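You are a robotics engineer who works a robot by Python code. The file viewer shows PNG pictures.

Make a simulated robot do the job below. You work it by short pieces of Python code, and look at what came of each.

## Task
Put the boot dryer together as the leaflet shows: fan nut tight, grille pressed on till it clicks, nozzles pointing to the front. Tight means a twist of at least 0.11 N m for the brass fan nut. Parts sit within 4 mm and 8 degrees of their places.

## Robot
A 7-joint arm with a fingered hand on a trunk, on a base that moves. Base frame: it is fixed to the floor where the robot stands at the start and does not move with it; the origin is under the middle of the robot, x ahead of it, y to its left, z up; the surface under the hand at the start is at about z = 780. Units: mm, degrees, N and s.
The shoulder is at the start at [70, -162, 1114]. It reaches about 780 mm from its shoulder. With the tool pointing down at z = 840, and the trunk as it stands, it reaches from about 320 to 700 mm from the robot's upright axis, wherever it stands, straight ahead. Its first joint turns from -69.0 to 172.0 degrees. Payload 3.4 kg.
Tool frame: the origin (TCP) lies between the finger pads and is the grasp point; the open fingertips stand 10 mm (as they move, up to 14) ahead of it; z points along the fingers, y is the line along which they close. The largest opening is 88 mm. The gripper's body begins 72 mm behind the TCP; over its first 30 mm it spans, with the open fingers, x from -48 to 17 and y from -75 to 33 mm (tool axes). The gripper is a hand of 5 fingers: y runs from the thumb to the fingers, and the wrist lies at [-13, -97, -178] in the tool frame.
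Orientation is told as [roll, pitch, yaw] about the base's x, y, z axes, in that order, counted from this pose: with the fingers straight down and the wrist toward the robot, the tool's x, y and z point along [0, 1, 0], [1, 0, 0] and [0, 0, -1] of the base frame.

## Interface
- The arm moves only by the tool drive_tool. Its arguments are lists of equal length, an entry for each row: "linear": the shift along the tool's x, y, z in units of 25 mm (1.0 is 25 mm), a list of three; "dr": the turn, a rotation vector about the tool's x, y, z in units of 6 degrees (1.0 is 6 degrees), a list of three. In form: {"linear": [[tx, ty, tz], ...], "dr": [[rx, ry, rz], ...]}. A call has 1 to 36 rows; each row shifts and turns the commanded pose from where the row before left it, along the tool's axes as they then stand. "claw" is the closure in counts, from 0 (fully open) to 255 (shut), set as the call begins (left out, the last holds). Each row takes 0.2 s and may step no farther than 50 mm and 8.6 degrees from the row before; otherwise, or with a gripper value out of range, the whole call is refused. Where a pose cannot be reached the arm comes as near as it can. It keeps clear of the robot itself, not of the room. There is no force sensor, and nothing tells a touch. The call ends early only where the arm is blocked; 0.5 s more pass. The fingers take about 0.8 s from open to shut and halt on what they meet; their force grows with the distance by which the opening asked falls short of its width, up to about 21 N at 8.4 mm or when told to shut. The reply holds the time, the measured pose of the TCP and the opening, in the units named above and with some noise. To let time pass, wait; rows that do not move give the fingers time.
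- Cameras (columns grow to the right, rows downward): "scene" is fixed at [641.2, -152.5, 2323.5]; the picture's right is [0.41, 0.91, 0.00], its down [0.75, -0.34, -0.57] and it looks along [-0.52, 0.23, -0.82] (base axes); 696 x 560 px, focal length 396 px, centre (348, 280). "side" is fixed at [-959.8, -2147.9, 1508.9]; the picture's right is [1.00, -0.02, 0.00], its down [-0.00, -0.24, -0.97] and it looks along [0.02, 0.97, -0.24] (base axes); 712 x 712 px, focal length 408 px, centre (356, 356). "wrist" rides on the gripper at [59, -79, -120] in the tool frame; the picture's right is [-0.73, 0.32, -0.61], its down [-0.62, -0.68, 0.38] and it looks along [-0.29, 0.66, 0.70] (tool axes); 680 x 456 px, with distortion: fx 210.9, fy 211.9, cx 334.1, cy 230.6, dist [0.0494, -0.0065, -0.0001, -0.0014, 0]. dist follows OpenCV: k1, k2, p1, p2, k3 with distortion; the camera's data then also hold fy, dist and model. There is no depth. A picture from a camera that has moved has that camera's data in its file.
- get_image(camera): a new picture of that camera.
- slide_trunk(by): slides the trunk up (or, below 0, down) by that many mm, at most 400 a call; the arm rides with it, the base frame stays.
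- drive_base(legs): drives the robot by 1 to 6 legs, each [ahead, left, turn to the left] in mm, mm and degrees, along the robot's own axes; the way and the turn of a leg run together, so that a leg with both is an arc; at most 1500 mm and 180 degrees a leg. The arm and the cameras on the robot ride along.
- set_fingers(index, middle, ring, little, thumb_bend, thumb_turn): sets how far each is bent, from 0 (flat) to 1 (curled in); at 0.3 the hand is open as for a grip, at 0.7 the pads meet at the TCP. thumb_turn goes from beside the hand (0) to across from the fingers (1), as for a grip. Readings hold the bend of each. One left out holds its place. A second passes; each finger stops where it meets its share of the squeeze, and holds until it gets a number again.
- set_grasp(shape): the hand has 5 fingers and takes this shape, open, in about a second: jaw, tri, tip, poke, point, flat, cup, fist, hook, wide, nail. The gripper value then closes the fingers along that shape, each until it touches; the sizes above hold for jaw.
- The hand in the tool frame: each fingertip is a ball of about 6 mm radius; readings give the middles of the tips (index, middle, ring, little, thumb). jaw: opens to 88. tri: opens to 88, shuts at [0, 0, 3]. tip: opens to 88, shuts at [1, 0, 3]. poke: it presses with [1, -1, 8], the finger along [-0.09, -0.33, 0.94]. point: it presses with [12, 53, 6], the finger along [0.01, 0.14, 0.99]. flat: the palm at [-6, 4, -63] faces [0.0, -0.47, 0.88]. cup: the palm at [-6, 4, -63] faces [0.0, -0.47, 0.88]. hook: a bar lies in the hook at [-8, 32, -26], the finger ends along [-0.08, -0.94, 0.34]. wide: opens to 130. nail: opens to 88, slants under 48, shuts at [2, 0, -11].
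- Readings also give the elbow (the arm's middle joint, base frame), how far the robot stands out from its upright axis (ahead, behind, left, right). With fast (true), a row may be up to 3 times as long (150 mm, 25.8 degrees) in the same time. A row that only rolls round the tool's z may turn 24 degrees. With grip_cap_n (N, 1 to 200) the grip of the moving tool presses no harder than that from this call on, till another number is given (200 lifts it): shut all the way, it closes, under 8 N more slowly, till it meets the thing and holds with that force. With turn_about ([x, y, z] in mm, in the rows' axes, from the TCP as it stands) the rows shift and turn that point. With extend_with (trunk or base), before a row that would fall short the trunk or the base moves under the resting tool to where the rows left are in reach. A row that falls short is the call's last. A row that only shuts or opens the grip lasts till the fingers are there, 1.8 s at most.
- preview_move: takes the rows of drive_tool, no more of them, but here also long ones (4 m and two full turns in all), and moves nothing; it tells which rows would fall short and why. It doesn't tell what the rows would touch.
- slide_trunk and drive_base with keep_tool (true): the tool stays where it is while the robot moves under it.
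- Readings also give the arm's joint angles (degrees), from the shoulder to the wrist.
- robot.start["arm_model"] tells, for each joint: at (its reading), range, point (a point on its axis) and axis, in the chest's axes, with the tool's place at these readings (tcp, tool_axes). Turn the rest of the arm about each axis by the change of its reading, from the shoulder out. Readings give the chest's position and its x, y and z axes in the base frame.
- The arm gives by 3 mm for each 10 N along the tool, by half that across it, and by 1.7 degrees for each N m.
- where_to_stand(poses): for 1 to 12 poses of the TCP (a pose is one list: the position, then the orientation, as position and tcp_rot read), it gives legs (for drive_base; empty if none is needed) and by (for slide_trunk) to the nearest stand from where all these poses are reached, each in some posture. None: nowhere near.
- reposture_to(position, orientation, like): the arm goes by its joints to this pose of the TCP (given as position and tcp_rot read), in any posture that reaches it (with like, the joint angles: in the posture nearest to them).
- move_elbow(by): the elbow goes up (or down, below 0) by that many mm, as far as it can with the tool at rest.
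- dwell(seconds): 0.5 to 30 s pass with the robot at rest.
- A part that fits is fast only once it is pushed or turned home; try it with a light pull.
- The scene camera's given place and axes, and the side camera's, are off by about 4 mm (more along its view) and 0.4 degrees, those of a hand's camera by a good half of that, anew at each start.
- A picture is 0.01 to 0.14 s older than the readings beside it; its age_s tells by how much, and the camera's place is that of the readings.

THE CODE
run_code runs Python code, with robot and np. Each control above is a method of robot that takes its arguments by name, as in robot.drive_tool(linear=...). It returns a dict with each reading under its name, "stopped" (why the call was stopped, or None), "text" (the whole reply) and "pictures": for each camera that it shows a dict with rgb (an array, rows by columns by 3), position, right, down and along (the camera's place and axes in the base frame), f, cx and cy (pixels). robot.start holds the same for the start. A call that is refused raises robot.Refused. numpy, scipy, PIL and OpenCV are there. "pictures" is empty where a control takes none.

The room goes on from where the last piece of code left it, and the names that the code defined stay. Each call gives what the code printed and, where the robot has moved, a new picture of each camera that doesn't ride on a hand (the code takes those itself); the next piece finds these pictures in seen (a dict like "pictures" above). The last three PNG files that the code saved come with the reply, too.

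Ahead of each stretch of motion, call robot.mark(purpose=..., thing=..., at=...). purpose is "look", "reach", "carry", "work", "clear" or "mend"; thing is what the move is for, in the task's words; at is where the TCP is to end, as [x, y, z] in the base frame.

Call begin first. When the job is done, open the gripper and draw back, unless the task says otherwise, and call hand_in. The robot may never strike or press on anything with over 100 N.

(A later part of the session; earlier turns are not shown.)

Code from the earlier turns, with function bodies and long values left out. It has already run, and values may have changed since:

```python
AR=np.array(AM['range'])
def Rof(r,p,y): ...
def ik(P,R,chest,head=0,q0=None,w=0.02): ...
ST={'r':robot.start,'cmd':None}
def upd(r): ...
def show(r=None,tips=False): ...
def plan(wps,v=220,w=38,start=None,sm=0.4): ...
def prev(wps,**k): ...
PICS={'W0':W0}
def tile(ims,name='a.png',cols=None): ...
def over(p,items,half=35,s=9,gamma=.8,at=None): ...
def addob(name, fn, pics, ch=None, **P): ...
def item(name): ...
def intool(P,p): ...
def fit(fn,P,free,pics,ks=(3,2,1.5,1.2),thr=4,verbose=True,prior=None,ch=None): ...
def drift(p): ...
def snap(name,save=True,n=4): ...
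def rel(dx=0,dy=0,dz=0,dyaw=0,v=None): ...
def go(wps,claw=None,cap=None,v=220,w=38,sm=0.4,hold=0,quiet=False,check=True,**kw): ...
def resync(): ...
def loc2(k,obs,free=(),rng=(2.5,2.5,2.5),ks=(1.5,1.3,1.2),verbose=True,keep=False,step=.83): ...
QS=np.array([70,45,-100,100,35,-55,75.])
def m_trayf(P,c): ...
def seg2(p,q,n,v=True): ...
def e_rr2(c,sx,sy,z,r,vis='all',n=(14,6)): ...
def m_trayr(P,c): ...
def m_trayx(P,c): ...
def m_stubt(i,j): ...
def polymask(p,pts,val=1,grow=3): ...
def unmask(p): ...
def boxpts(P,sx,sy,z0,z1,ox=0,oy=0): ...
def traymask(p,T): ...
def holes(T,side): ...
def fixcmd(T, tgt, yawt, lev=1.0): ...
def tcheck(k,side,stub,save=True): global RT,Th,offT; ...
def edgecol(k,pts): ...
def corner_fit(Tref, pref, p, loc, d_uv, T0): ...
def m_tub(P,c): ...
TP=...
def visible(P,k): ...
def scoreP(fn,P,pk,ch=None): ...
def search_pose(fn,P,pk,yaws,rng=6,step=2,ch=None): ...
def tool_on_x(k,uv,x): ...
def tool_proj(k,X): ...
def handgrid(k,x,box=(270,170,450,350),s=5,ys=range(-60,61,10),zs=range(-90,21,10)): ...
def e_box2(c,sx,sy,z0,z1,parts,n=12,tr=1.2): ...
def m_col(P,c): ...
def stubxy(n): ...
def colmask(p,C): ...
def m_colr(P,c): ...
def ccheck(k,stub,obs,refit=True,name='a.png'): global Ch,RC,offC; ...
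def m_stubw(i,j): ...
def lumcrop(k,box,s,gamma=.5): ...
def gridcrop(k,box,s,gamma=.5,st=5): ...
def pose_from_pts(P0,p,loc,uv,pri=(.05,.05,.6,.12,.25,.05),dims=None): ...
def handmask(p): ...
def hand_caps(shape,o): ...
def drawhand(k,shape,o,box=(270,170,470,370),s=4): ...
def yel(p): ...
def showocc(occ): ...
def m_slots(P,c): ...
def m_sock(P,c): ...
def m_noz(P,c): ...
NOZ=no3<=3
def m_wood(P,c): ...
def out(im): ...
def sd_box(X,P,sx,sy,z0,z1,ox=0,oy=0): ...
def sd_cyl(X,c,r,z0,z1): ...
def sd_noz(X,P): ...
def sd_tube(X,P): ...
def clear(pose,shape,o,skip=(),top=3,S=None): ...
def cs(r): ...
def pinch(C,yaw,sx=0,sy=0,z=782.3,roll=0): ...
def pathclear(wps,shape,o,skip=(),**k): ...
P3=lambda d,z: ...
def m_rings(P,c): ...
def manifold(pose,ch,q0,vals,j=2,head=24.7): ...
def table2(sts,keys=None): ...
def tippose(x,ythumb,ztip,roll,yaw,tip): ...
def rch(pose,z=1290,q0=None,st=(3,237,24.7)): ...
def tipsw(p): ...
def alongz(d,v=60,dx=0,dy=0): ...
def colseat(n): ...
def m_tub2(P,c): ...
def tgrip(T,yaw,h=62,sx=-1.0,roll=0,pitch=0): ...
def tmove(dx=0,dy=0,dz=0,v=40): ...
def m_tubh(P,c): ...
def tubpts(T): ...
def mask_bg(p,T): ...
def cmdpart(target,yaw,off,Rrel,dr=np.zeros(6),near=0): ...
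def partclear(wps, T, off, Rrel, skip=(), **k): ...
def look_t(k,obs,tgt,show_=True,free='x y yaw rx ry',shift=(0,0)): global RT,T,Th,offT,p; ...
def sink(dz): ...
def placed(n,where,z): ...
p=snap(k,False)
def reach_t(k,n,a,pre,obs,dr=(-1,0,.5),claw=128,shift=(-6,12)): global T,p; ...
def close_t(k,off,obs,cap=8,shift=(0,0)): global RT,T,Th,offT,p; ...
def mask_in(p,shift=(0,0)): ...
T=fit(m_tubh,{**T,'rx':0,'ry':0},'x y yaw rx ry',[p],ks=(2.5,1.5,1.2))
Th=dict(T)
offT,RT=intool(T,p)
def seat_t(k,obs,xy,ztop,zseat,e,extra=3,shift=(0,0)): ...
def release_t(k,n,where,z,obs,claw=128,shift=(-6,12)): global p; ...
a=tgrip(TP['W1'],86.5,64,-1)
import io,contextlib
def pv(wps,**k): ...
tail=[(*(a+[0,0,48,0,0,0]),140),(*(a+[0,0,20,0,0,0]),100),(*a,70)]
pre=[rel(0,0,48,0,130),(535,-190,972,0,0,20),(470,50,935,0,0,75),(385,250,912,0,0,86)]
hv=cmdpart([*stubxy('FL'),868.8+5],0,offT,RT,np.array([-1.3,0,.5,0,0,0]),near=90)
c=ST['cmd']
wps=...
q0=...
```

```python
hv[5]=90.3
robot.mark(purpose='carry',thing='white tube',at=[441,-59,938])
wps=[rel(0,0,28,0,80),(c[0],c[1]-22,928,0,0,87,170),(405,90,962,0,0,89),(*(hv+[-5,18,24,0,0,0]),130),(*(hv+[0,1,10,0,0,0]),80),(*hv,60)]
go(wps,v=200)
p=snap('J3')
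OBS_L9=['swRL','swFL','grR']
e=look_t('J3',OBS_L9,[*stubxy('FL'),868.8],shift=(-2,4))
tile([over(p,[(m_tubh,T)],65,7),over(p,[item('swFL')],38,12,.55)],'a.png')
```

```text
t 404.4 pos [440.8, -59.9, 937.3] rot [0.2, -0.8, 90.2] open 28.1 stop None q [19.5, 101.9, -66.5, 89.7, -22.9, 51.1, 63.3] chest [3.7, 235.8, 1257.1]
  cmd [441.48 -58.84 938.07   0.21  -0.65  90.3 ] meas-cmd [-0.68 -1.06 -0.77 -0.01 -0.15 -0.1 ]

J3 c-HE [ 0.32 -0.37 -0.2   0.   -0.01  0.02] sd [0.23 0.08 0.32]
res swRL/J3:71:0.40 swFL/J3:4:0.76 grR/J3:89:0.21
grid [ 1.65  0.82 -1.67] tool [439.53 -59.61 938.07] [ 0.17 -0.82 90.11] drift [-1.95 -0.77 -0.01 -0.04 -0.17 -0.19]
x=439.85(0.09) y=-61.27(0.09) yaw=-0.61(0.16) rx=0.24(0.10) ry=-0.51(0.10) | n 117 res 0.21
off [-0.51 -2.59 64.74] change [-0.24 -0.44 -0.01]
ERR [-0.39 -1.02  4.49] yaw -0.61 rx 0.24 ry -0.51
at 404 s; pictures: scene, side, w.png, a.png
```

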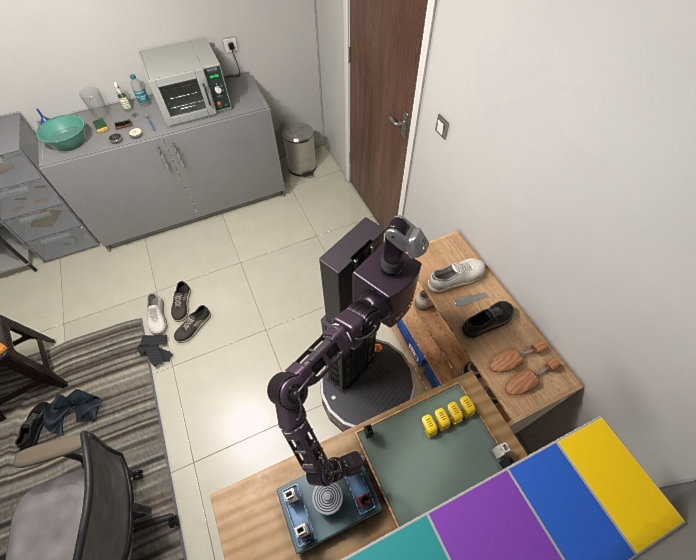

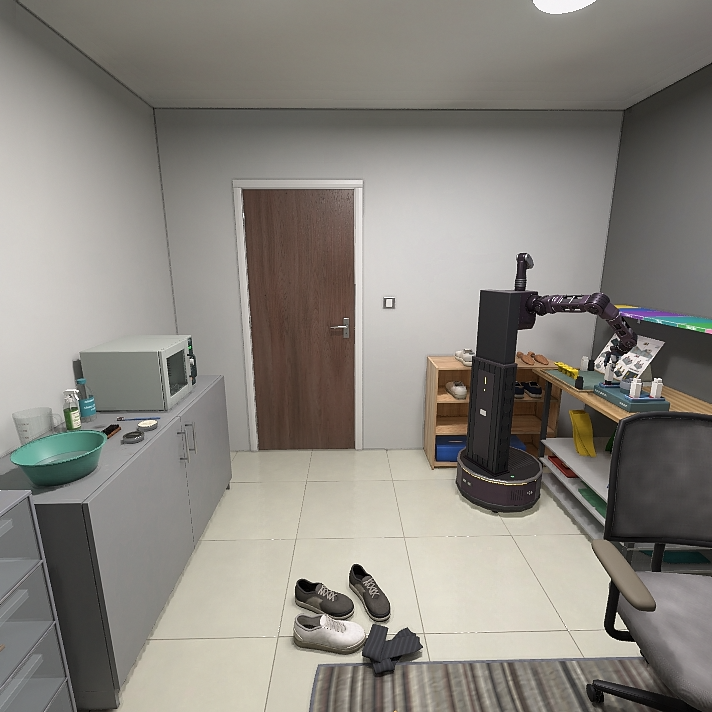

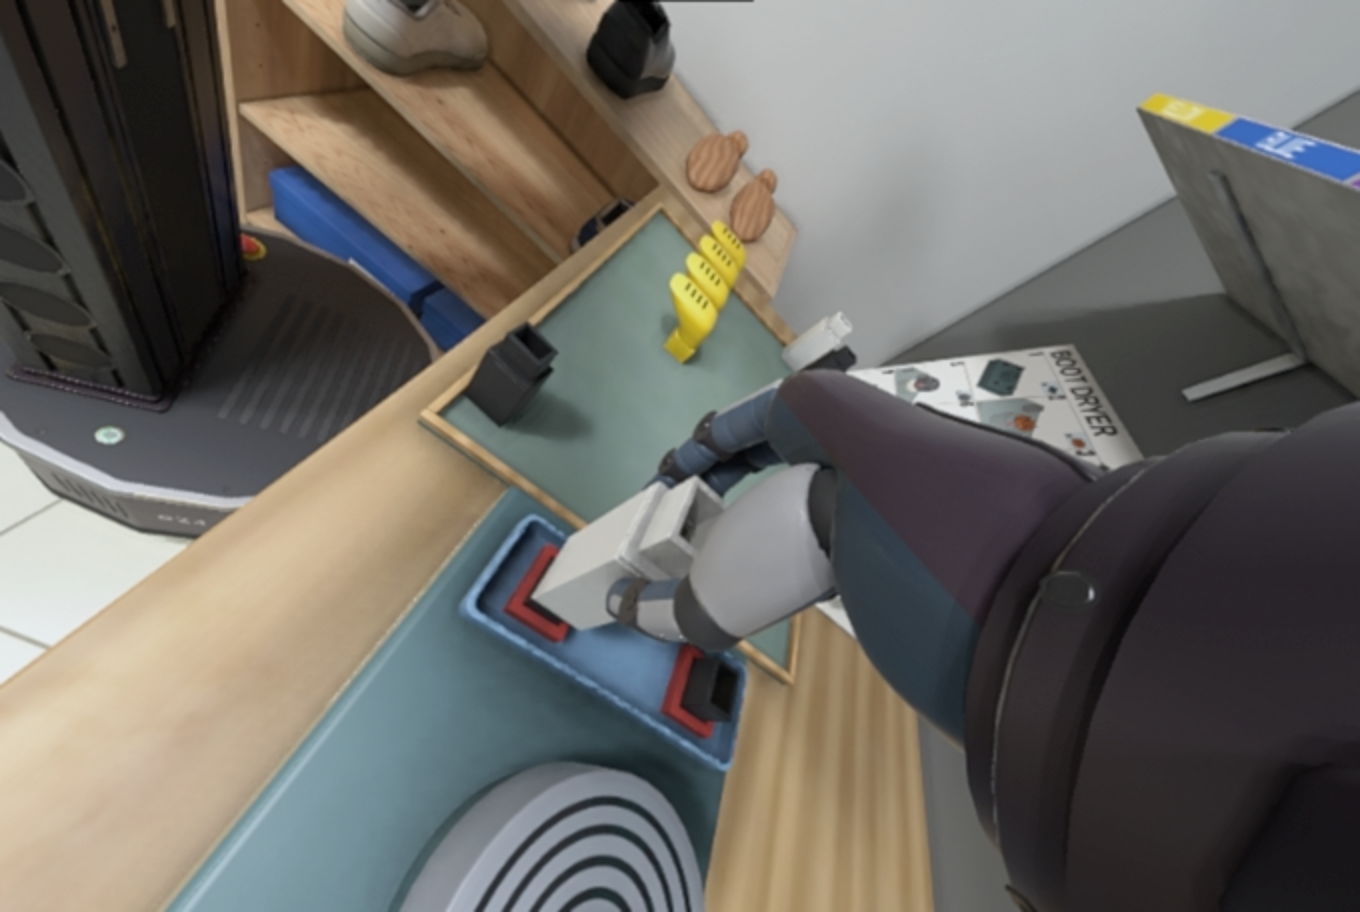

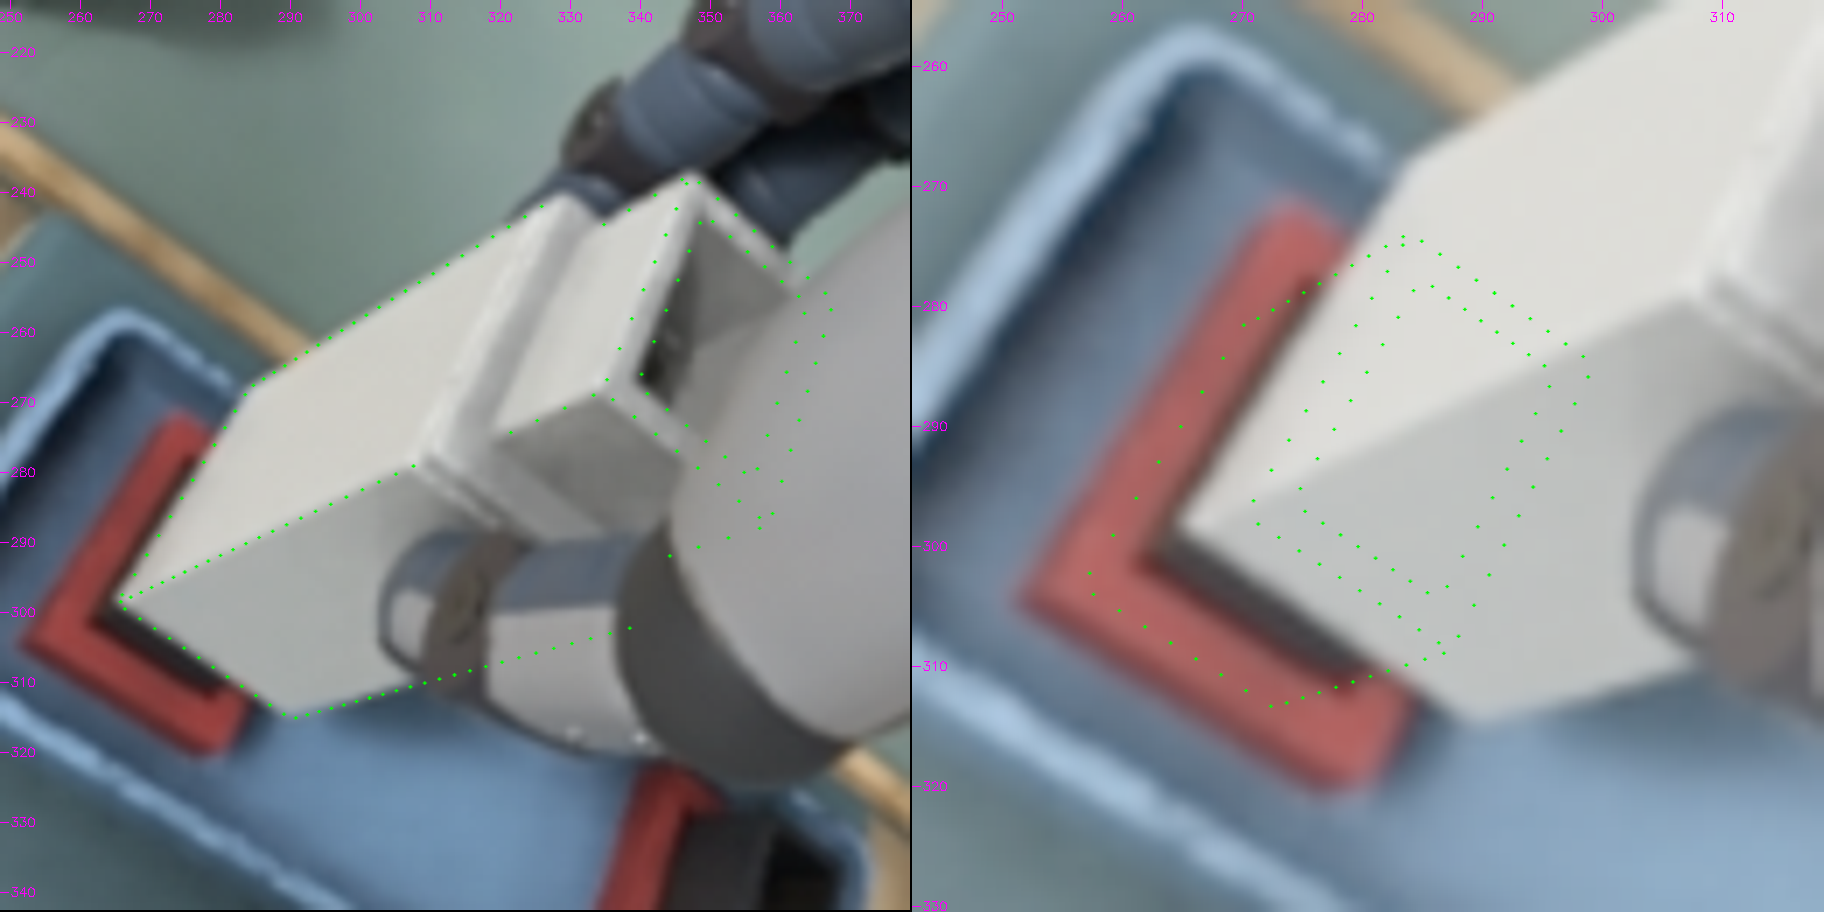

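```python
K=fit(m_tub2,TP['K1'],'x y yaw',[PICS['A1'],PICS['A5'],PICS['B1']]);TP['K1']=K
c=fixcmd(T,[*stubxy('FL'),868.8+3.5],0,lev=.7);print(c-ST['cmd'])
go([(*c,40)],hold=1)
e=look_t('J4',OBS_L9,[*stubxy('FL'),868.8],shift=(-2,4))
unmask(p);Kq=fit(m_tub2,TP['K1'],'x y yaw',[p])
```

```text
x=350.67(0.10) y=52.73(0.15) yaw=83.21(0.65) | n 207 res 0.77
[ 0.77  1.22 -0.99  0.36  0.17  0.6 ]
t 405.4 pos [441.5, -57.9, 937.0] rot [0.5, -0.3, 90.7] open 28.0 stop None q [19.2, 101.5, -65.6, 89.6, -24.2, 51.4, 64.3] chest [3.7, 235.8, 1257.1]
  cmd [442.25 -57.63 937.08   0.57  -0.48  90.9 ] meas-cmd [-0.75 -0.27 -0.08 -0.07  0.18 -0.2 ]

J4 c-HE [ 0.96 -1.02  0.13 -0.    0.    0.02] sd [0.22 0.08 0.32]
res swRL/J4:69:0.51 swFL/J4:7:0.94 grR/J4:86:0.16
grid [ 0.82  0.82 -0.01] tool [440.48 -58.81 937.64] [ 0.41 -0.36 90.57] drift [-1.78 -1.19  0.56 -0.16  0.13 -0.34]
x=440.99(0.10) y=-60.87(0.10) yaw=0.85(0.18) rx=-0.07(0.13) ry=-0.40(0.12) | n 117 res 0.24
off [-0.95 -2.47 64.74] change [-0.44  0.12 -0.  ]
ERR [ 0.75 -0.62  4.08] yaw 0.85 rx -0.07 ry -0.40
x=351.06(0.13) y=52.38(0.25) yaw=85.02(0.80) | n 114 res 0.34
at 405 s; pictures: scene, side
```

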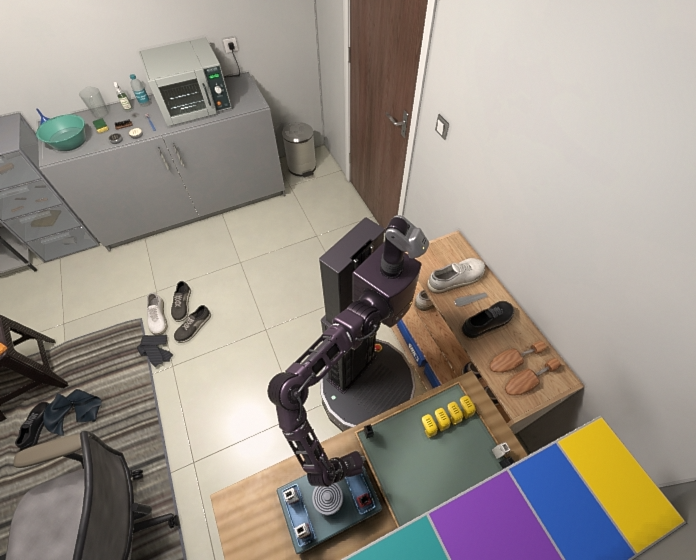

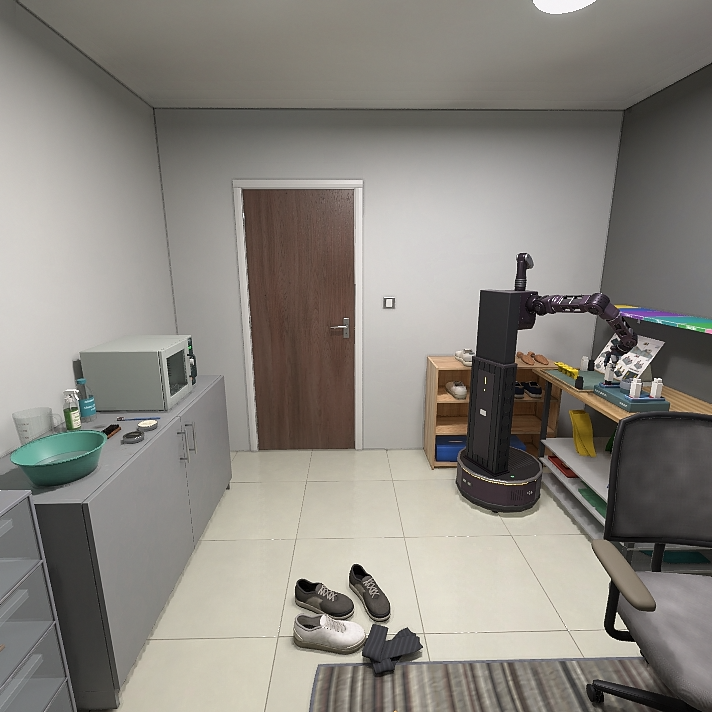

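```python
addob('k1',m_tub2,[],**{k_:(float(v),) for k_,v in TP['K1'].items()})
OBS_L9=['swRL','swFL','grR','k1']
for kk in('J5','J6'): e=look_t(kk,OBS_L9,[*stubxy('FL'),868.8],shift=(-2,4))
tile([over(p,[(m_tubh,T)],65,7),over(p,[item('swFL')],38,12,.55)],'a.png')
```

```text
J5 c-HE [ 1.19 -1.05 -0.24 -0.01  0.03  0.01] sd [0.14 0.08 0.18]
res swRL/J5:69:0.51 swFL/J5:8:0.83 grR/J5:86:0.19 k1/J5:113:0.46
grid [ 0.82  0.82 -0.01] tool [440.26 -58.85 938.01] [ 0.44 -0.36 90.57] drift [-2.   -1.22  0.93 -0.13  0.12 -0.33]
x=440.70(0.10) y=-60.89(0.10) yaw=0.81(0.18) rx=-0.04(0.12) ry=-0.35(0.11) | n 115 res 0.23
off [-0.92 -2.46 64.74] change [0.03 0.01 0.  ]
ERR [ 0.46 -0.64  4.45] yaw 0.81 rx -0.04 ry -0.35

J6 c-HE [ 1.21 -1.05 -0.29 -0.01  0.03  0.02] sd [0.14 0.08 0.18]
res swRL/J6:70:0.48 swFL/J6:7:0.78 grR/J6:86:0.19 k1/J6:111:0.43
grid [ 0.82  0.82 -0.01] tool [440.23 -58.85 938.07] [ 0.44 -0.36 90.57] drift [-2.03 -1.22  0.99 -0.13  0.12 -0.33]
x=440.71(0.10) y=-60.90(0.10) yaw=0.86(0.18) rx=-0.06(0.12) ry=-0.38(0.12) | n 117 res 0.24
off [-0.95 -2.46 64.74] change [-0.03 -0.01 -0.  ]
ERR [ 0.47 -0.65  4.5 ] yaw 0.86 rx -0.06 ry -0.38
at 405 s; pictures: a.png
```

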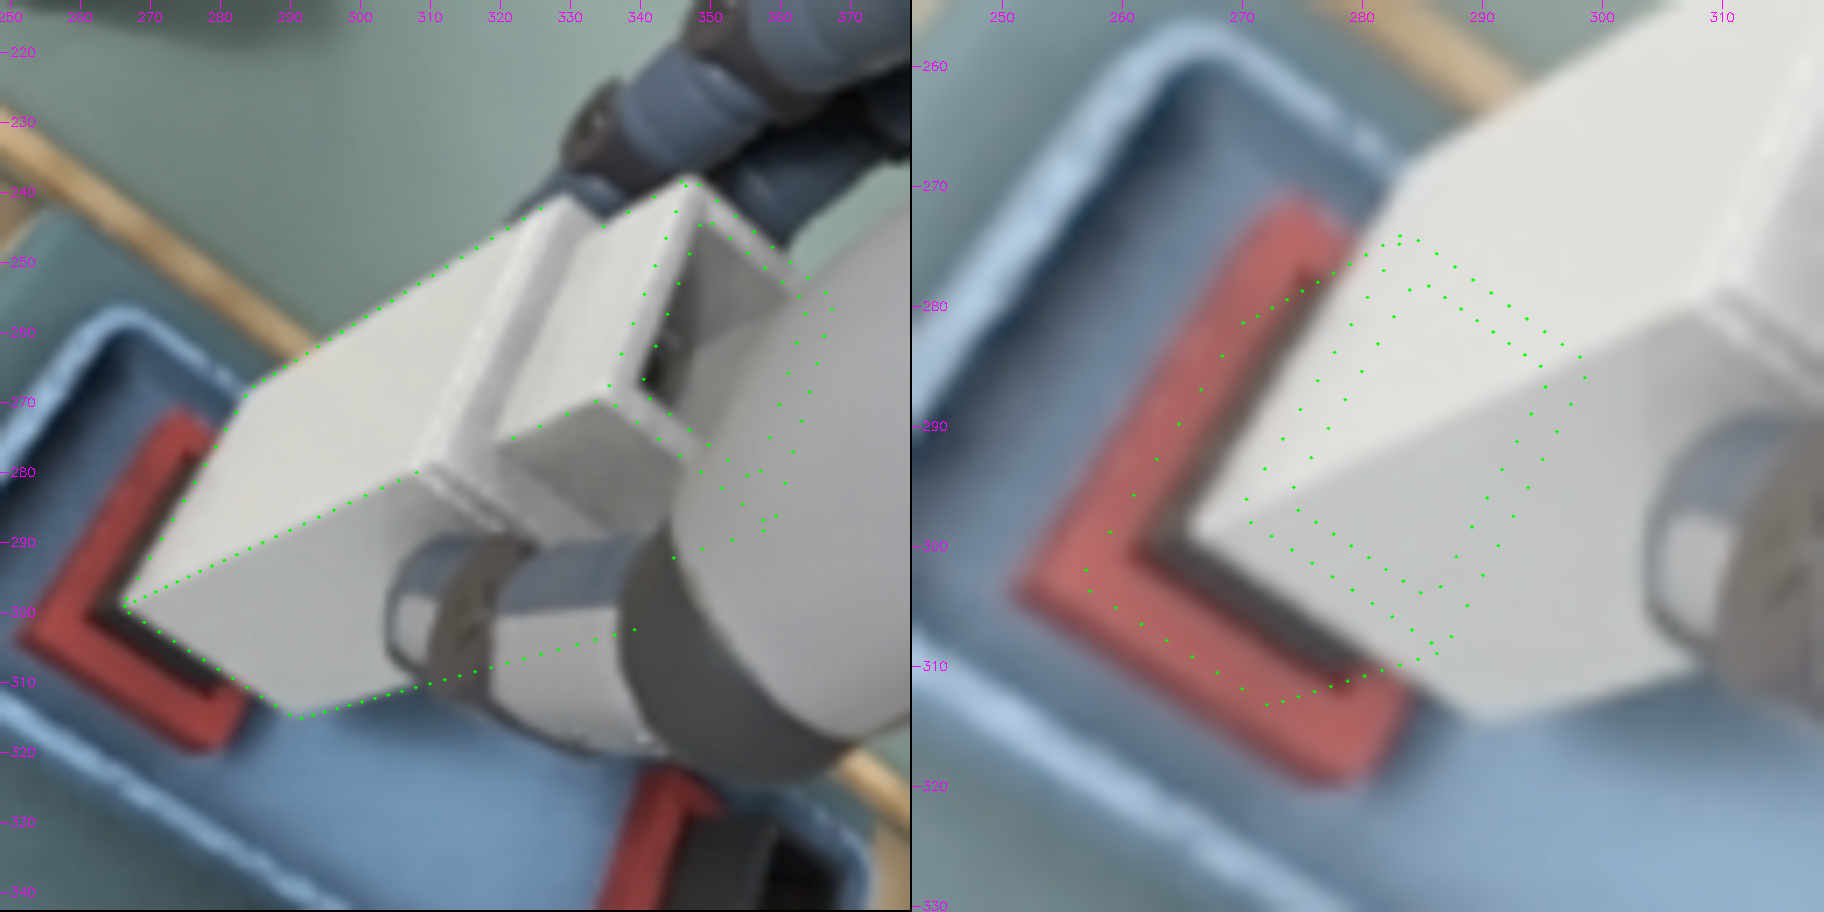

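```python
go([rel(-.4,.75,-1.5,-.6,40)],hold=1)
e=look_t('J7',OBS_L9,[*stubxy('FL'),868.8],shift=(-2,4))
if max(abs(e[0]),abs(e[1]))<.65: e=seat_t('J8',OBS_L9,stubxy('FL'),868.8,850.5,e,shift=(-2,4))
```

```text
t 406.4 pos [440.0, -58.0, 935.9] rot [0.5, -0.4, 90.2] open 28.1 stop None q [19.1, 101.5, -65.8, 90.1, -23.9, 50.6, 64.5] chest [3.7, 235.8, 1257.1]
  cmd [441.85 -56.88 935.58   0.57  -0.48  90.3 ] meas-cmd [-1.85 -1.12  0.32 -0.07  0.08 -0.1 ]

J7 c-HE [ 0.51 -0.31  0.1  -0.01  0.02  0.03] sd [0.14 0.08 0.18]
res swRL/J7:66:0.51 swFL/J7:7:0.39 grR/J7:76:0.22 k1/J7:107:0.47
grid [-0.01 -0.01  0.82] tool [439.52 -57.19 936.54] [ 0.42 -0.45 90.07] drift [-2.34 -0.31  0.96 -0.14  0.03 -0.23]
x=440.17(0.11) y=-59.23(0.11) yaw=0.94(0.19) rx=-0.09(0.14) ry=-0.34(0.13) | n 114 res 0.24
off [-1.13 -2.55 64.74] change [-0.17 -0.09 -0.  ]
ERR [-0.07  1.02  2.97] yaw 0.94 rx -0.09 ry -0.34
at 406 s; pictures: scene, side
```

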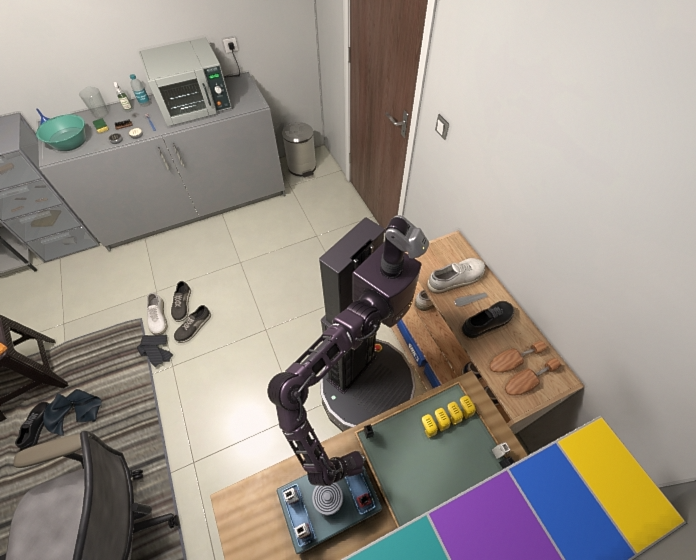

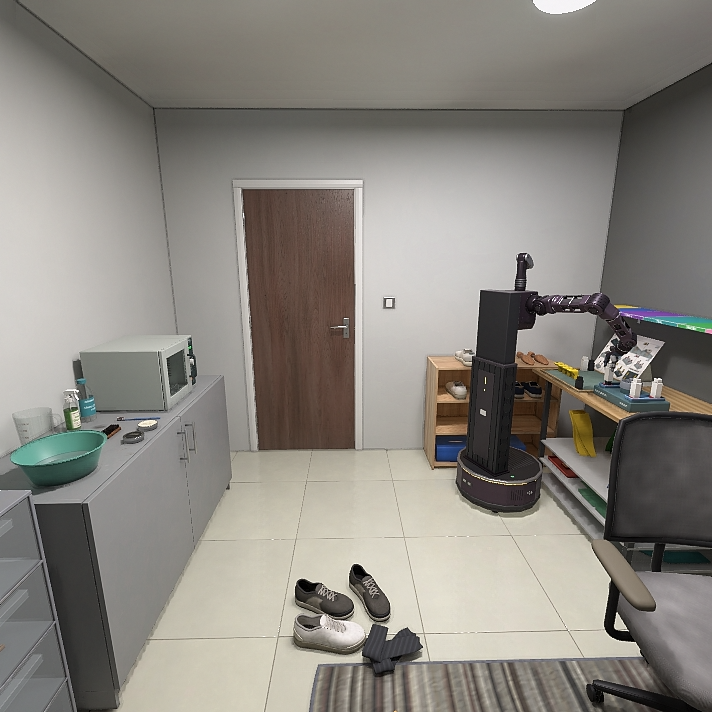

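```python
go([rel(0,-.55,0,-.3,40)],hold=1)
e=look_t('J8',OBS_L9,[*stubxy('FL'),868.8],shift=(-2,4))
if max(abs(e[0]),abs(e[1]-.15))<.7: e=seat_t('J9',OBS_L9,stubxy('FL'),868.8,850.5,e,shift=(-2,4))
```

```text
t 407.6 pos [440.4, -57.2, 936.8] rot [0.4, -0.4, 90.2] open 28.1 stop None q [19.1, 101.5, -65.9, 89.9, -23.8, 50.7, 64.3] chest [3.7, 235.8, 1257.1]
  cmd [441.85 -57.43 935.58   0.57  -0.48  90.  ] meas-cmd [-1.45  0.23  1.22 -0.17  0.08  0.2 ]

J8 c-HE [ 0.86 -0.55  0.39  0.    0.04  0.02] sd [0.14 0.08 0.18]
res swRL/J8:71:0.47 swFL/J8:7:0.52 grR/J8:78:0.22 k1/J8:109:0.47
grid [0.82 0.82 0.82] tool [439.36 -57.76 936.41] [ 0.43 -0.41 90.06] drift [-2.5  -0.34  0.83 -0.13  0.07  0.06]
x=439.86(0.10) y=-59.83(0.10) yaw=0.60(0.19) rx=-0.02(0.12) ry=-0.40(0.12) | n 113 res 0.24
off [-0.99 -2.54 64.74] change [0.14 0.02 0.  ]
ERR [-0.38  0.42  2.85] yaw 0.60 rx -0.02 ry -0.40
t 408.5 pos [440.6, -57.5, 927.1] rot [0.4, -0.5, 90.1] open 27.1 stop None q [19.7, 101.5, -66.2, 89.9, -24.1, 50.8, 64.7] chest [4.4, 237.6, 1248.3]
  cmd [441.85 -57.43 926.73   0.57  -0.48  90.  ] meas-cmd [-1.25 -0.07  0.37 -0.17 -0.02  0.1 ]

J9a c-HE [ 0.27 -0.8   0.24  0.03  0.06 -0.02] sd [0.14 0.07 0.17]
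res swRL/J9a:66:0.49 grR/J9a:72:0.22 k1/J9a:108:0.49
grid [ 0.82  0.82 -0.01] tool [439.82 -57.68 928.08] [ 0.37 -0.51 90.05] drift [-2.04 -0.26  1.34 -0.19 -0.02  0.05]
x=439.45(0.12) y=-59.97(0.12) yaw=1.54(0.21) rx=-0.32(0.15) ry=0.64(0.14) | n 115 res 0.25
off [-0.05 -2.85 64.75] change [ 0.93 -0.32  0.  ]
ERR [-0.79  0.28 -5.49] yaw 1.54 rx -0.32 ry 0.64
t 409.4 pos [440.0, -56.3, 912.8] rot [0.3, -0.3, 90.1] open 27.4 stop None q [19.7, 101.4, -66.2, 89.8, -24.1, 50.8, 64.7] chest [2.4, 237.3, 1234.0]
  cmd [441.85 -57.43 910.92   0.57  -0.48  90.  ] meas-cmd [-1.85  1.13  1.88 -0.27  0.18  0.1 ]

J9b c-HE [ 0.58 -0.6  -0.73 -0.02  0.06  0.02] sd [0.13 0.06 0.16]
res swRL/J9b:68:0.53 grR/J9b:59:0.18 k1/J9b:108:0.48
grid [ 0.82  0.82 -0.84] tool [439.56 -57.41 914.33] [ 0.31 -0.39 90.02] drift [-2.29  0.02  3.41 -0.26  0.09  0.01]
x=439.78(0.11) y=-59.61(0.14) z=849.66(0.40) yaw=1.47(0.14) rx=-0.47(0.16) ry=0.36(0.10) | n 114 res 0.15
off [-0.56 -2.65 64.65] change [-0.51  0.21 -0.1 ]
ERR [-0.46  0.64 -0.84] yaw 1.47 rx -0.47 ry 0.36
at 409 s; pictures: scene, side, a.png
```

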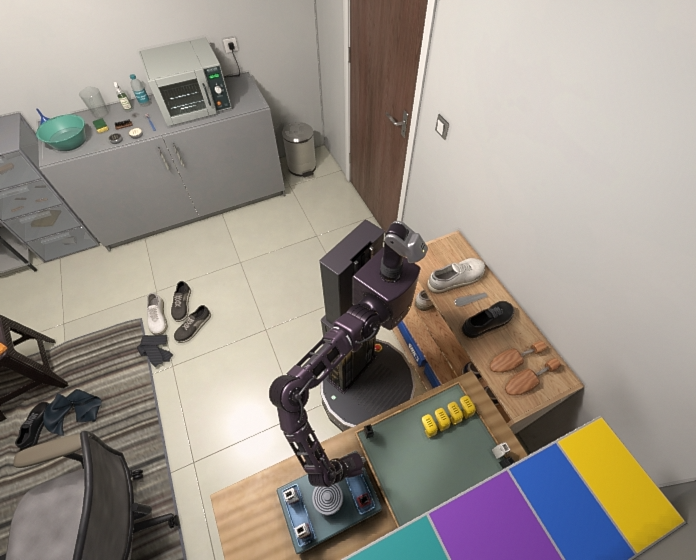

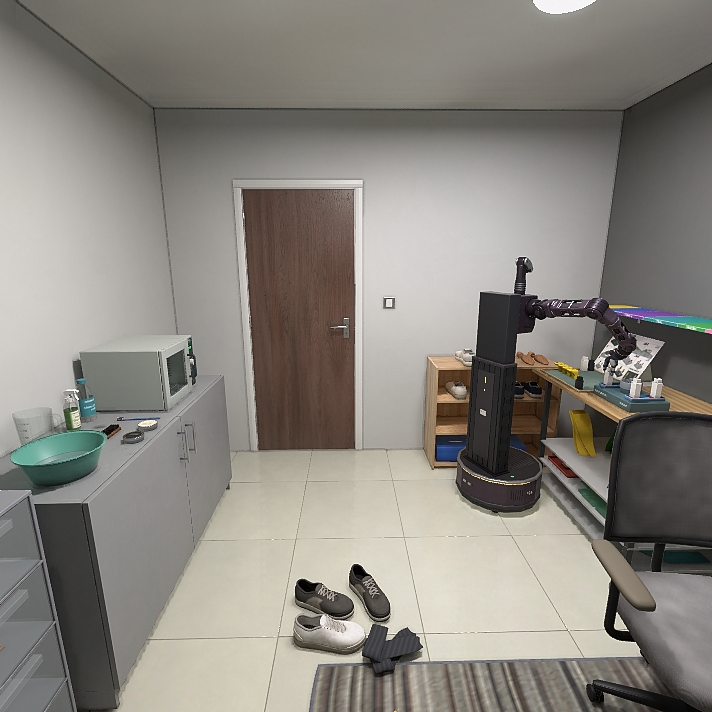

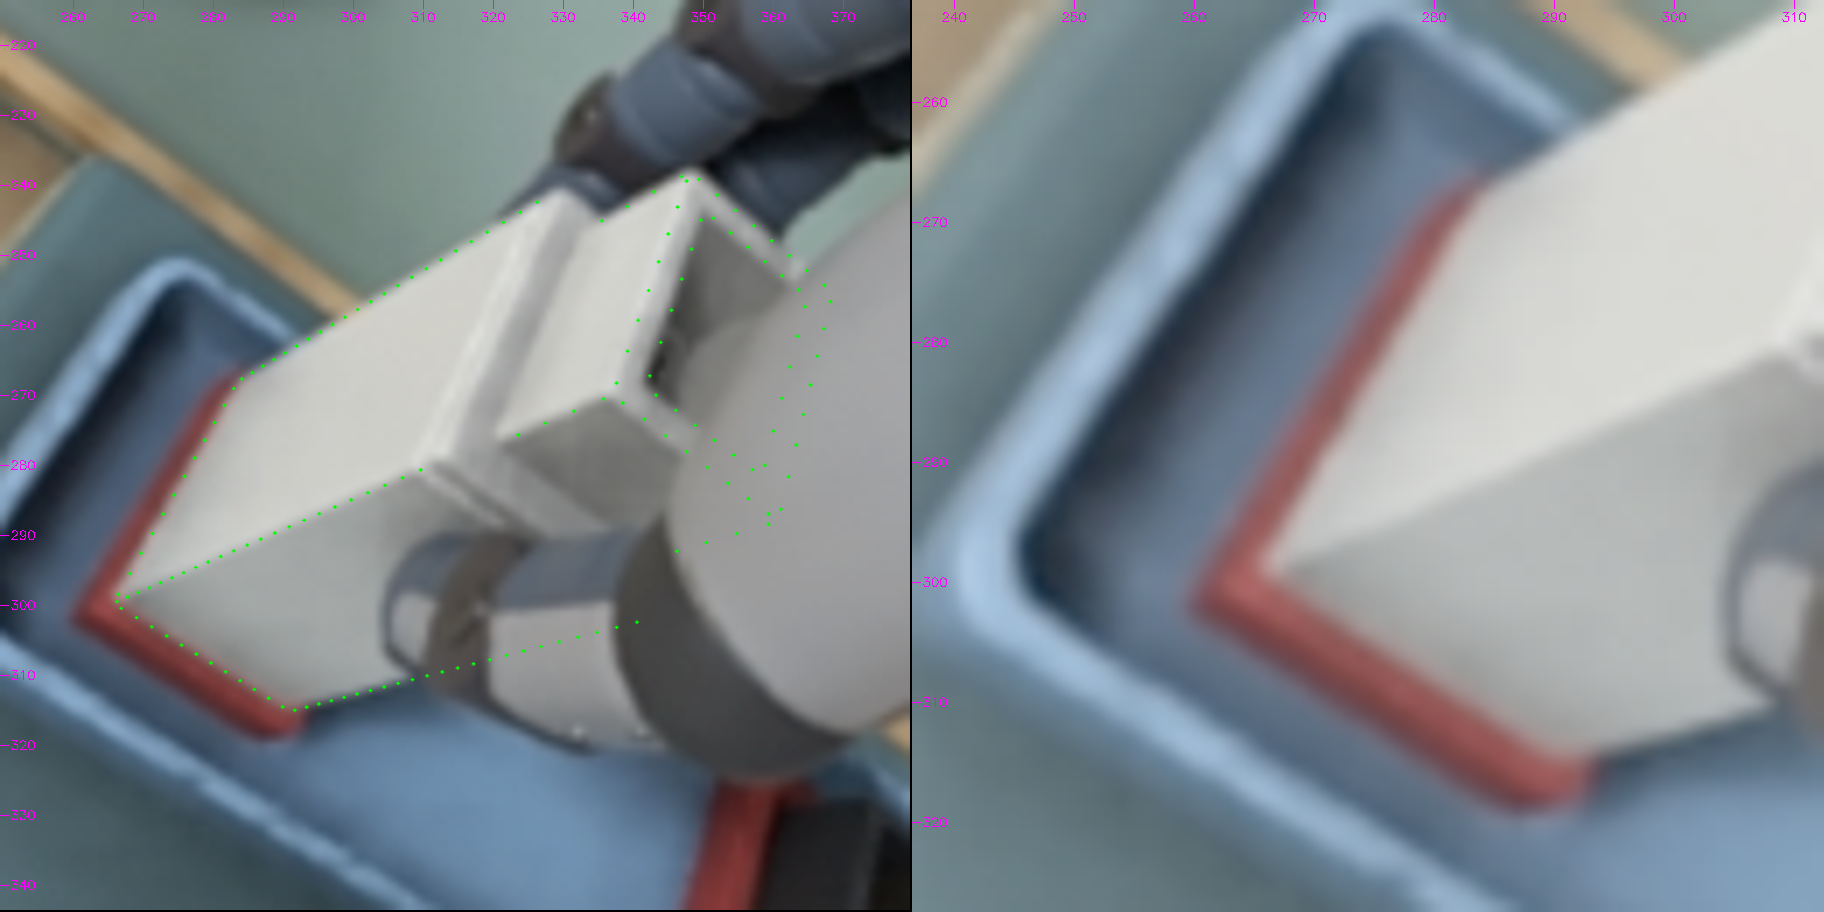

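```python
Tq=release_t('J10','W1','FL',850.3,OBS_L9,claw=112,shift=(-8,16))
from scipy.optimize import minimize
SEEDS=[QS,[20,100,-66,90,-23,51,63],[50,90,-120,100,-23,-33,134],[45,36,-35,35,-91,61,100],[100,95,-140,55,120,-40,-50],[5,51,-36,121,-126,54,161]]
def best(pose,st,z):
    o=[]
    for q0 in SEEDS:
        q,e,pts=ik(pose[:3],Rof(*pose[3:6]),np.array([st[0],st[1],z]),st[2],q0,w=.01);m=np.minimum(q-AR[:,0],AR[:,1]-q)
        o.append((m.min()-e*3,e,q,m,pts[3]))
    s,e,q,m,el=max(o,key=lambda a:a[0]);return '%s m%2.0f(%d) q4 %3.0f ez %4.0f'%('X%2.0f'%e if e>1 else '   ',m.min(),m.argmin()+1,q[3],el[2])
PP={'W4':[606,450,851,0,0,90],'W4u':[606,450,900,0,0,90],'K2':[651,449,831,0,0,90],'K2z':[650,448,831,0,0,0],'RLt':[545,-62,936,0,0,0],'RLk':[545,-62,990,0,0,0],'RLk9':[545,-62,990,0,0,90]}
sts=[((3,237,24.7),1234),((3,237,24.7),1190),((25,255,30),1234),((25,260,34),1234),((25,260,34),1205)]
for k_,ps in PP.items(): print('%-5s'%k_,' | '.join(best(ps,*s) for s in sts))
```

```text
t 411.0 pos [440.6, -57.8, 912.5] rot [0.3, -0.5, 90.1] open 50.3 stop None q [19.7, 101.1, -66.3, 89.7, -24.2, 50.8, 64.6] chest [3.6, 237.2, 1234.0]
  cmd [441.85 -57.43 910.92   0.57  -0.48  90.  ] meas-cmd [-1.25 -0.37  1.58 -0.27 -0.02  0.1 ]
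  tips [[6.8, 30.2, 2.3], [-7.8, 30.5, 3.0], [-21.1, -6.5, -48.7], [-31.0, -6.4, -52.2], [0.0, -31.9, 2.9]] bend [0.47, 0.48, 0.96, 0.96, 0.46, 1.0]

J10 c-HE [ 0.23  0.06  0.88  0.02  0.06 -0.01] sd [0.13 0.06 0.16]
res swRL/J10:67:0.56 grR/J10:57:0.20 k1/J10:105:0.40
grid [-0.01 -0.01  0.82] tool [439.96 -57.52 912.29] [ 0.37 -0.47 90.06] drift [-1.89 -0.1   1.36 -0.19  0.01  0.05]
x=439.65(0.18) y=-59.90(0.27) z=850.42(0.75) yaw=1.38(0.24) rx=-0.22(0.28) ry=0.22(0.19) | n 109 res 0.22
[-0.59  0.35  0.12]
W4    X 3 m10(4) q4  12 ez 1123 |     m31(6) q4  34 ez 1108 |     m41(6) q4  52 ez 1135 |     m43(6) q4  58 ez 1136 |     m39(7) q4  64 ez 1118
W4u       m31(6) q4  35 ez 1155 |     m30(6) q4  44 ez 1136 |     m38(6) q4  61 ez 1157 |     m35(7) q4  66 ez 1154 |     m31(7) q4  70 ez 1134
K2    X36 m10(4) q4  12 ez 1117 | X25 m10(4) q4  12 ez 1094 | X 7 m10(4) q4  12 ez 1113 |     m17(4) q4  19 ez 1120 |     m32(3) q4  35 ez 1123
K2z       m17(4) q4  19 ez 1108 |     m23(6) q4  40 ez 1090 |     m27(3) q4  56 ez 1154 |     m27(6) q4  62 ez 1152 |     m24(6) q4  67 ez 1142
RLt       m38(4) q4 106 ez 1240 |     m35(4) q4 109 ez 1199 |     m35(4) q4 109 ez 1269 |     m32(2) q4 108 ez 1324 |     m28(2) q4 110 ez 1269
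RLk       m34(4) q4 110 ez 1247 |     m33(4) q4 111 ez 1219 |     m31(2) q4 112 ez 1275 |     m25(2) q4 111 ez 1292 |     m23(2) q4 112 ez 1249
RLk9      m 8(6) q4  65 ez 1253 |     m10(6) q4  67 ez 1274 |     m 9(6) q4  69 ez 1274 |     m 9(6) q4  67 ez 1286 |     m 7(6) q4  68 ez 1271
at 411 s; pictures: scene, side
```

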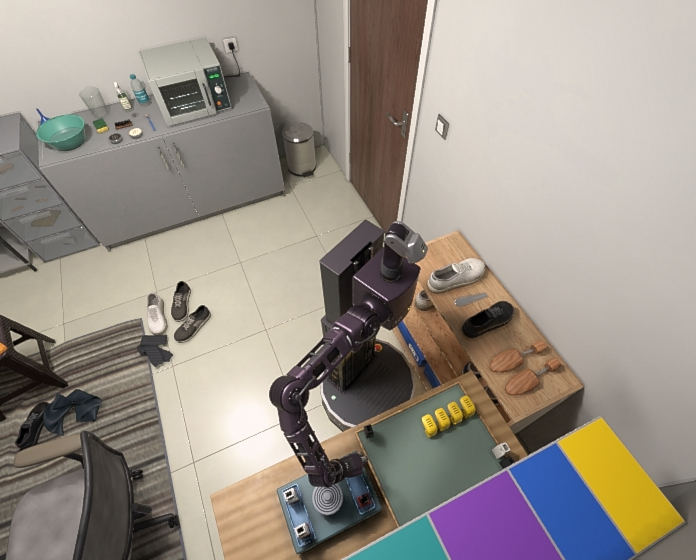

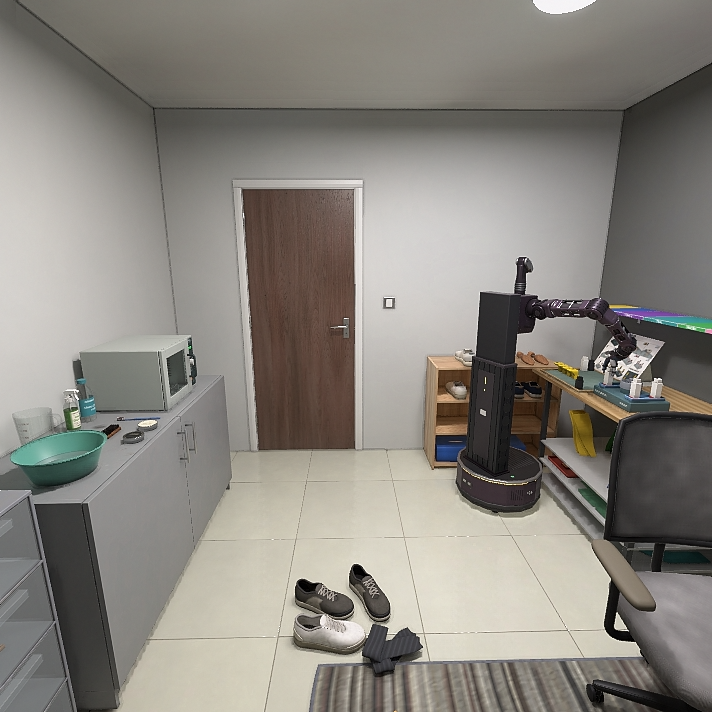

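```python
PP={'K1':[352,53,831,0,0,83],'RRk':[545,-272,990,0,0,0],'N1':[436,263,838,0,0,90],'N2':[436,318,838,0,0,90],'N3':[436,372,838,0,0,90],'N4':[436,427,838,0,0,90],'FRn':[432,-270,995,0,0,90],'RRn':[536,-270,1050,0,0,90],'FLn':[432,-60,995,0,0,90],'RLn':[536,-60,1050,0,0,90]}
sts=[((25,100,15),1300),((25,60,15),1300),((25,60,15),1380),((25,20,25),1340),((25,20,10),1340)]
print(sts)
for k_,ps in PP.items(): print('%-5s'%k_,' | '.join(best(ps,*s) for s in sts))
print(NOZ if not isinstance(NOZ,dict) else NOZ.keys())
```

```text
[((25, 100, 15), 1300), ((25, 60, 15), 1300), ((25, 60, 15), 1380), ((25, 20, 25), 1340), ((25, 20, 10), 1340)]
K1        m31(4) q4 113 ez 1160 |     m27(3) q4 113 ez 1178 |     m36(7) q4  94 ez 1120 |     m38(4) q4 106 ez 1179 |     m28(3) q4 100 ez 1180
RRk       m47(4) q4  97 ez 1293 |     m40(4) q4 104 ez 1289 |     m50(4) q4  94 ez 1329 |     m37(4) q4 107 ez 1337 |     m41(4) q4 103 ez 1301
N1        m35(3) q4  81 ez 1164 |     m37(2) q4  74 ez 1145 |     m30(2) q4  51 ez 1156 |     m39(3) q4  66 ez 1174 |     m19(2) q4  47 ez 1134
N2        m35(2) q4  71 ez 1138 |     m28(2) q4  62 ez 1125 |     m14(2) q4  28 ez 1163 |     m28(2) q4  51 ez 1145 | X 4 m 1(2) q4  17 ez 1161
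N3        m25(2) q4  58 ez 1122 |     m14(2) q4  43 ez 1118 | X21 m 2(2) q4  11 ez 1188 |     m 6(2) q4  12 ez 1165 | X36 m 1(2) q4  24 ez 1158
N4        m 9(2) q4  34 ez 1121 | X15 m 1(2) q4  22 ez 1140 | X51 m 1(2) q4  17 ez 1190 | X32 m 2(2) q4  11 ez 1171 | X73 m 1(2) q4  30 ez 1156
FRn       m17(6) q4  81 ez 1313 |     m23(6) q4  90 ez 1319 |     m28(6) q4  81 ez 1351 |     m38(6) q4  95 ez 1379 |     m28(6) q4  93 ez 1315
RRn       m 1(6) q4  54 ez 1311 |     m 6(6) q4  65 ez 1305 |     m13(6) q4  57 ez 1353 |     m14(6) q4  74 ez 1332 |     m16(6) q4  69 ez 1333
FLn       m29(4) q4 115 ez 1252 |     m26(4) q4 118 ez 1217 |     m36(4) q4 108 ez 1288 |     m25(4) q4 119 ez 1251 |     m31(4) q4 113 ez 1259
RLn       m27(6) q4  92 ez 1311 |     m30(6) q4  95 ez 1309 |     m29(3) q4  89 ez 1359 |     m36(3) q4 100 ez 1328 |     m27(3) q4  90 ez 1343
[[[False False False ... False False False]
  [False False False ... False False False]
  [False False False ... False False False]
  ...
  [False False False ... False False False]
  [False False False ... False False False]
  [False False False ... False False False]]

 [[False False False ... False False False]
  [False False False ... False False False]
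  [False False False ... False False False]
  ...
  [False False False ... False False False]
  [False False False ... False False False]
  [False False False ... False False False]]

 [[False False False ... False False False]
  [False False False ... False False False]
  [False False False ... False False False]
  ...
  [False False False ... False False False]
  [False False False ... False False False]
  [False False False ... False False False]]

 ...

 [[False False False ... False False False]
  [False False False ... False False False]
  [False False False ... False False False]
  ...
  [False False False ... False False False]
  [False False False ... False False False]
  [False False False ... False False False]]

 [[False False False ... False False False]
  [False False False ... False False False]
  [False False False ... False False False]
  ...
  [False False False ... False False False]
  [False False False ... False False False]
  [False False False ... False False False]]

 [[False False False ... False False False]
  [False False False ... False False False]
  [False False False ... False False False]
  ...
  [False False False ... False False False]
  [False False False ... False False False]
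  [False False False ... False False False]]]
at 411 s; pictures: none, as the robot has not moved
```

```python
def base_to(x,y,h):
    b=np.array(ST['r']['robot x, y, heading']);d=np.array([x,y])-b[:2];t=h-b[2];a_=np.radians(b[2]+t/2)
    k_=(np.radians(t)/2)/np.sin(np.radians(t)/2) if abs(t)>.1 else 1
    leg=[float(k_*(d[0]*np.cos(a_)+d[1]*np.sin(a_))),float(k_*(-d[0]*np.sin(a_)+d[1]*np.cos(a_))),float(t)];print(b,leg)
    r=upd(robot.drive_base(legs=[leg]));print(r['stopped'],r['robot x, y, heading']);resync();show()
print(ST['r']['robot x, y, heading'])
robot.mark(purpose='reach',thing='white tube',at=[606,450,852])
go([rel(0,0,52,0,130)],quiet=True)
base_to(22,258,33)
```

```text
[1.6, 241.2, 24.7]
[  1.6 241.2  24.7] [25.997104442034146, 4.875774365206188, 8.3]
None [21.6, 257.0, 33.5]
cmd [498.98  27.79 963.61   0.39  -0.3   98.59] meas [498.6  25.6 964.3   0.1  -0.4  98.6]
t 413.5 pos [498.6, 25.6, 964.3] rot [0.1, -0.4, 98.6] open 50.3 stop None q [20.5, 108.2, -63.2, 94.3, -23.3, 54.0, 68.0] chest [22.7, 252.4, 1234.1]
  cmd [498.98  27.79 963.61   0.39  -0.3   98.59] meas-cmd [-0.38 -2.19  0.69 -0.29 -0.1   0.01]
at 413 s; pictures: scene, side
```

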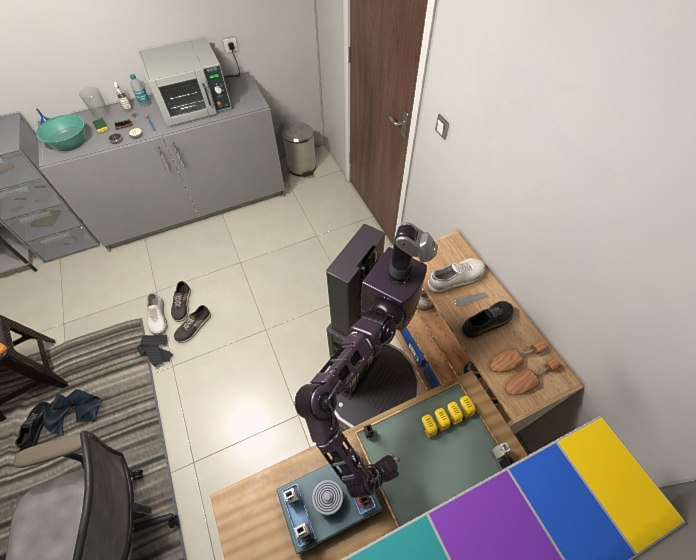

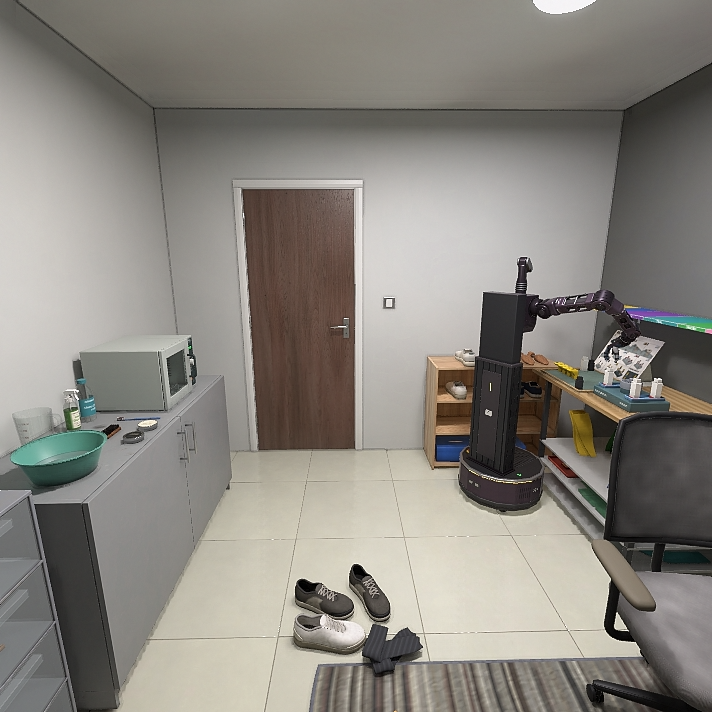

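```python
k='L0';p=snap(k,False);loc2(k,['n1','n2','n3','n4','k1'],rng=(5,5,2.5),step=1.0)
dr=drift(p)
a=tgrip(TP['W4'],89.8,64,-2);print(cs(clear(a,'tri',44)))
wps=[(560,300,930,0,0,93),(*(a-np.r_[dr[:3],0,0,0]+[0,-4,58,0,0,0]),150),(*(a-np.r_[dr[:3],0,0,0]+[0,0,42,0,0,0]),100)]
print(pv(wps+[tuple(a)]));pathclear(wps,'tri',50)
go(wps,claw=128)
k='L1';p=snap(k)
for n in('W4','K2'): addob(n.lower(),m_tub2,[],**{k_:(float(v),) for k_,v in TP[n].items()})
loc2(k,['w4','k2'],rng=(4,4,2),step=1.0)
T=fit(m_tubh,TP['W4'],'x y yaw',[p]);tile([over(p,[(m_tubh,T),(m_tub2,TP['K2'])],65,8)],'a.png')
```

```text
L0 c-HE [ 0.39 -0.66  0.65  0.08  0.03  0.03] sd [0.21 0.18 0.34]
res n1/L0:72:0.28 n2/L0:72:0.33 n3/L0:72:0.37 n4/L0:72:0.33 k1/L0:110:0.33
grid [0.  1.  0.5] tool [497.01  25.74 964.3 ] [ 0.28 -0.37 98.5 ] drift [-1.96 -2.05  0.69 -0.11 -0.07 -0.09]
W4 4.6 @(-22, 7, -28) | K2 15.7 @(-22, 11, -28) | wood 49.7 @(6, 28, 3)
every row is in reach
  W4 15.8 hand@[  0. -31.   2.] pose [608. 452. 893.   0.   0.  90.]
  W1 67.7 hand@[  0. -36.  -7.] pose [500.  31. 963.   0.  -0.  99.]
  N1 120.3 hand@[ 6. 31.  3.] pose [542. 218. 940.   0.  -0.  95.]
  N2 124.5 hand@[ 6. 31.  3.] pose [554. 272. 933.   0.  -0.  94.]
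t 417.4 pos [606.6, 451.9, 892.8] rot [0.0, 0.1, 90.0] open 43.8 stop None q [52.6, 32.0, -48.3, 63.4, -102.0, 63.0, 136.9] chest [25.2, 255.0, 1232.1]
  cmd [607.8  452.14 892.83   0.     0.    89.8 ] meas-cmd [-1.2  -0.24 -0.03  0.    0.1   0.2 ]

L1 c-HE [ 0.45  1.65 -0.71 -0.02  0.01 -0.01] sd [0.15 0.17 0.33]
res w4/L1:124:0.21 k2/L1:56:0.65
grid [ 0. -2.  0.] tool [606.28 454.2  893.98] [-0.02  0.03 89.96] drift [-1.52  2.06  1.15 -0.02  0.03  0.16]
x=603.74(0.05) y=450.16(0.06) yaw=87.55(0.22) | n 151 res 0.21
at 417 s; pictures: scene, side, w.png, a.png
```

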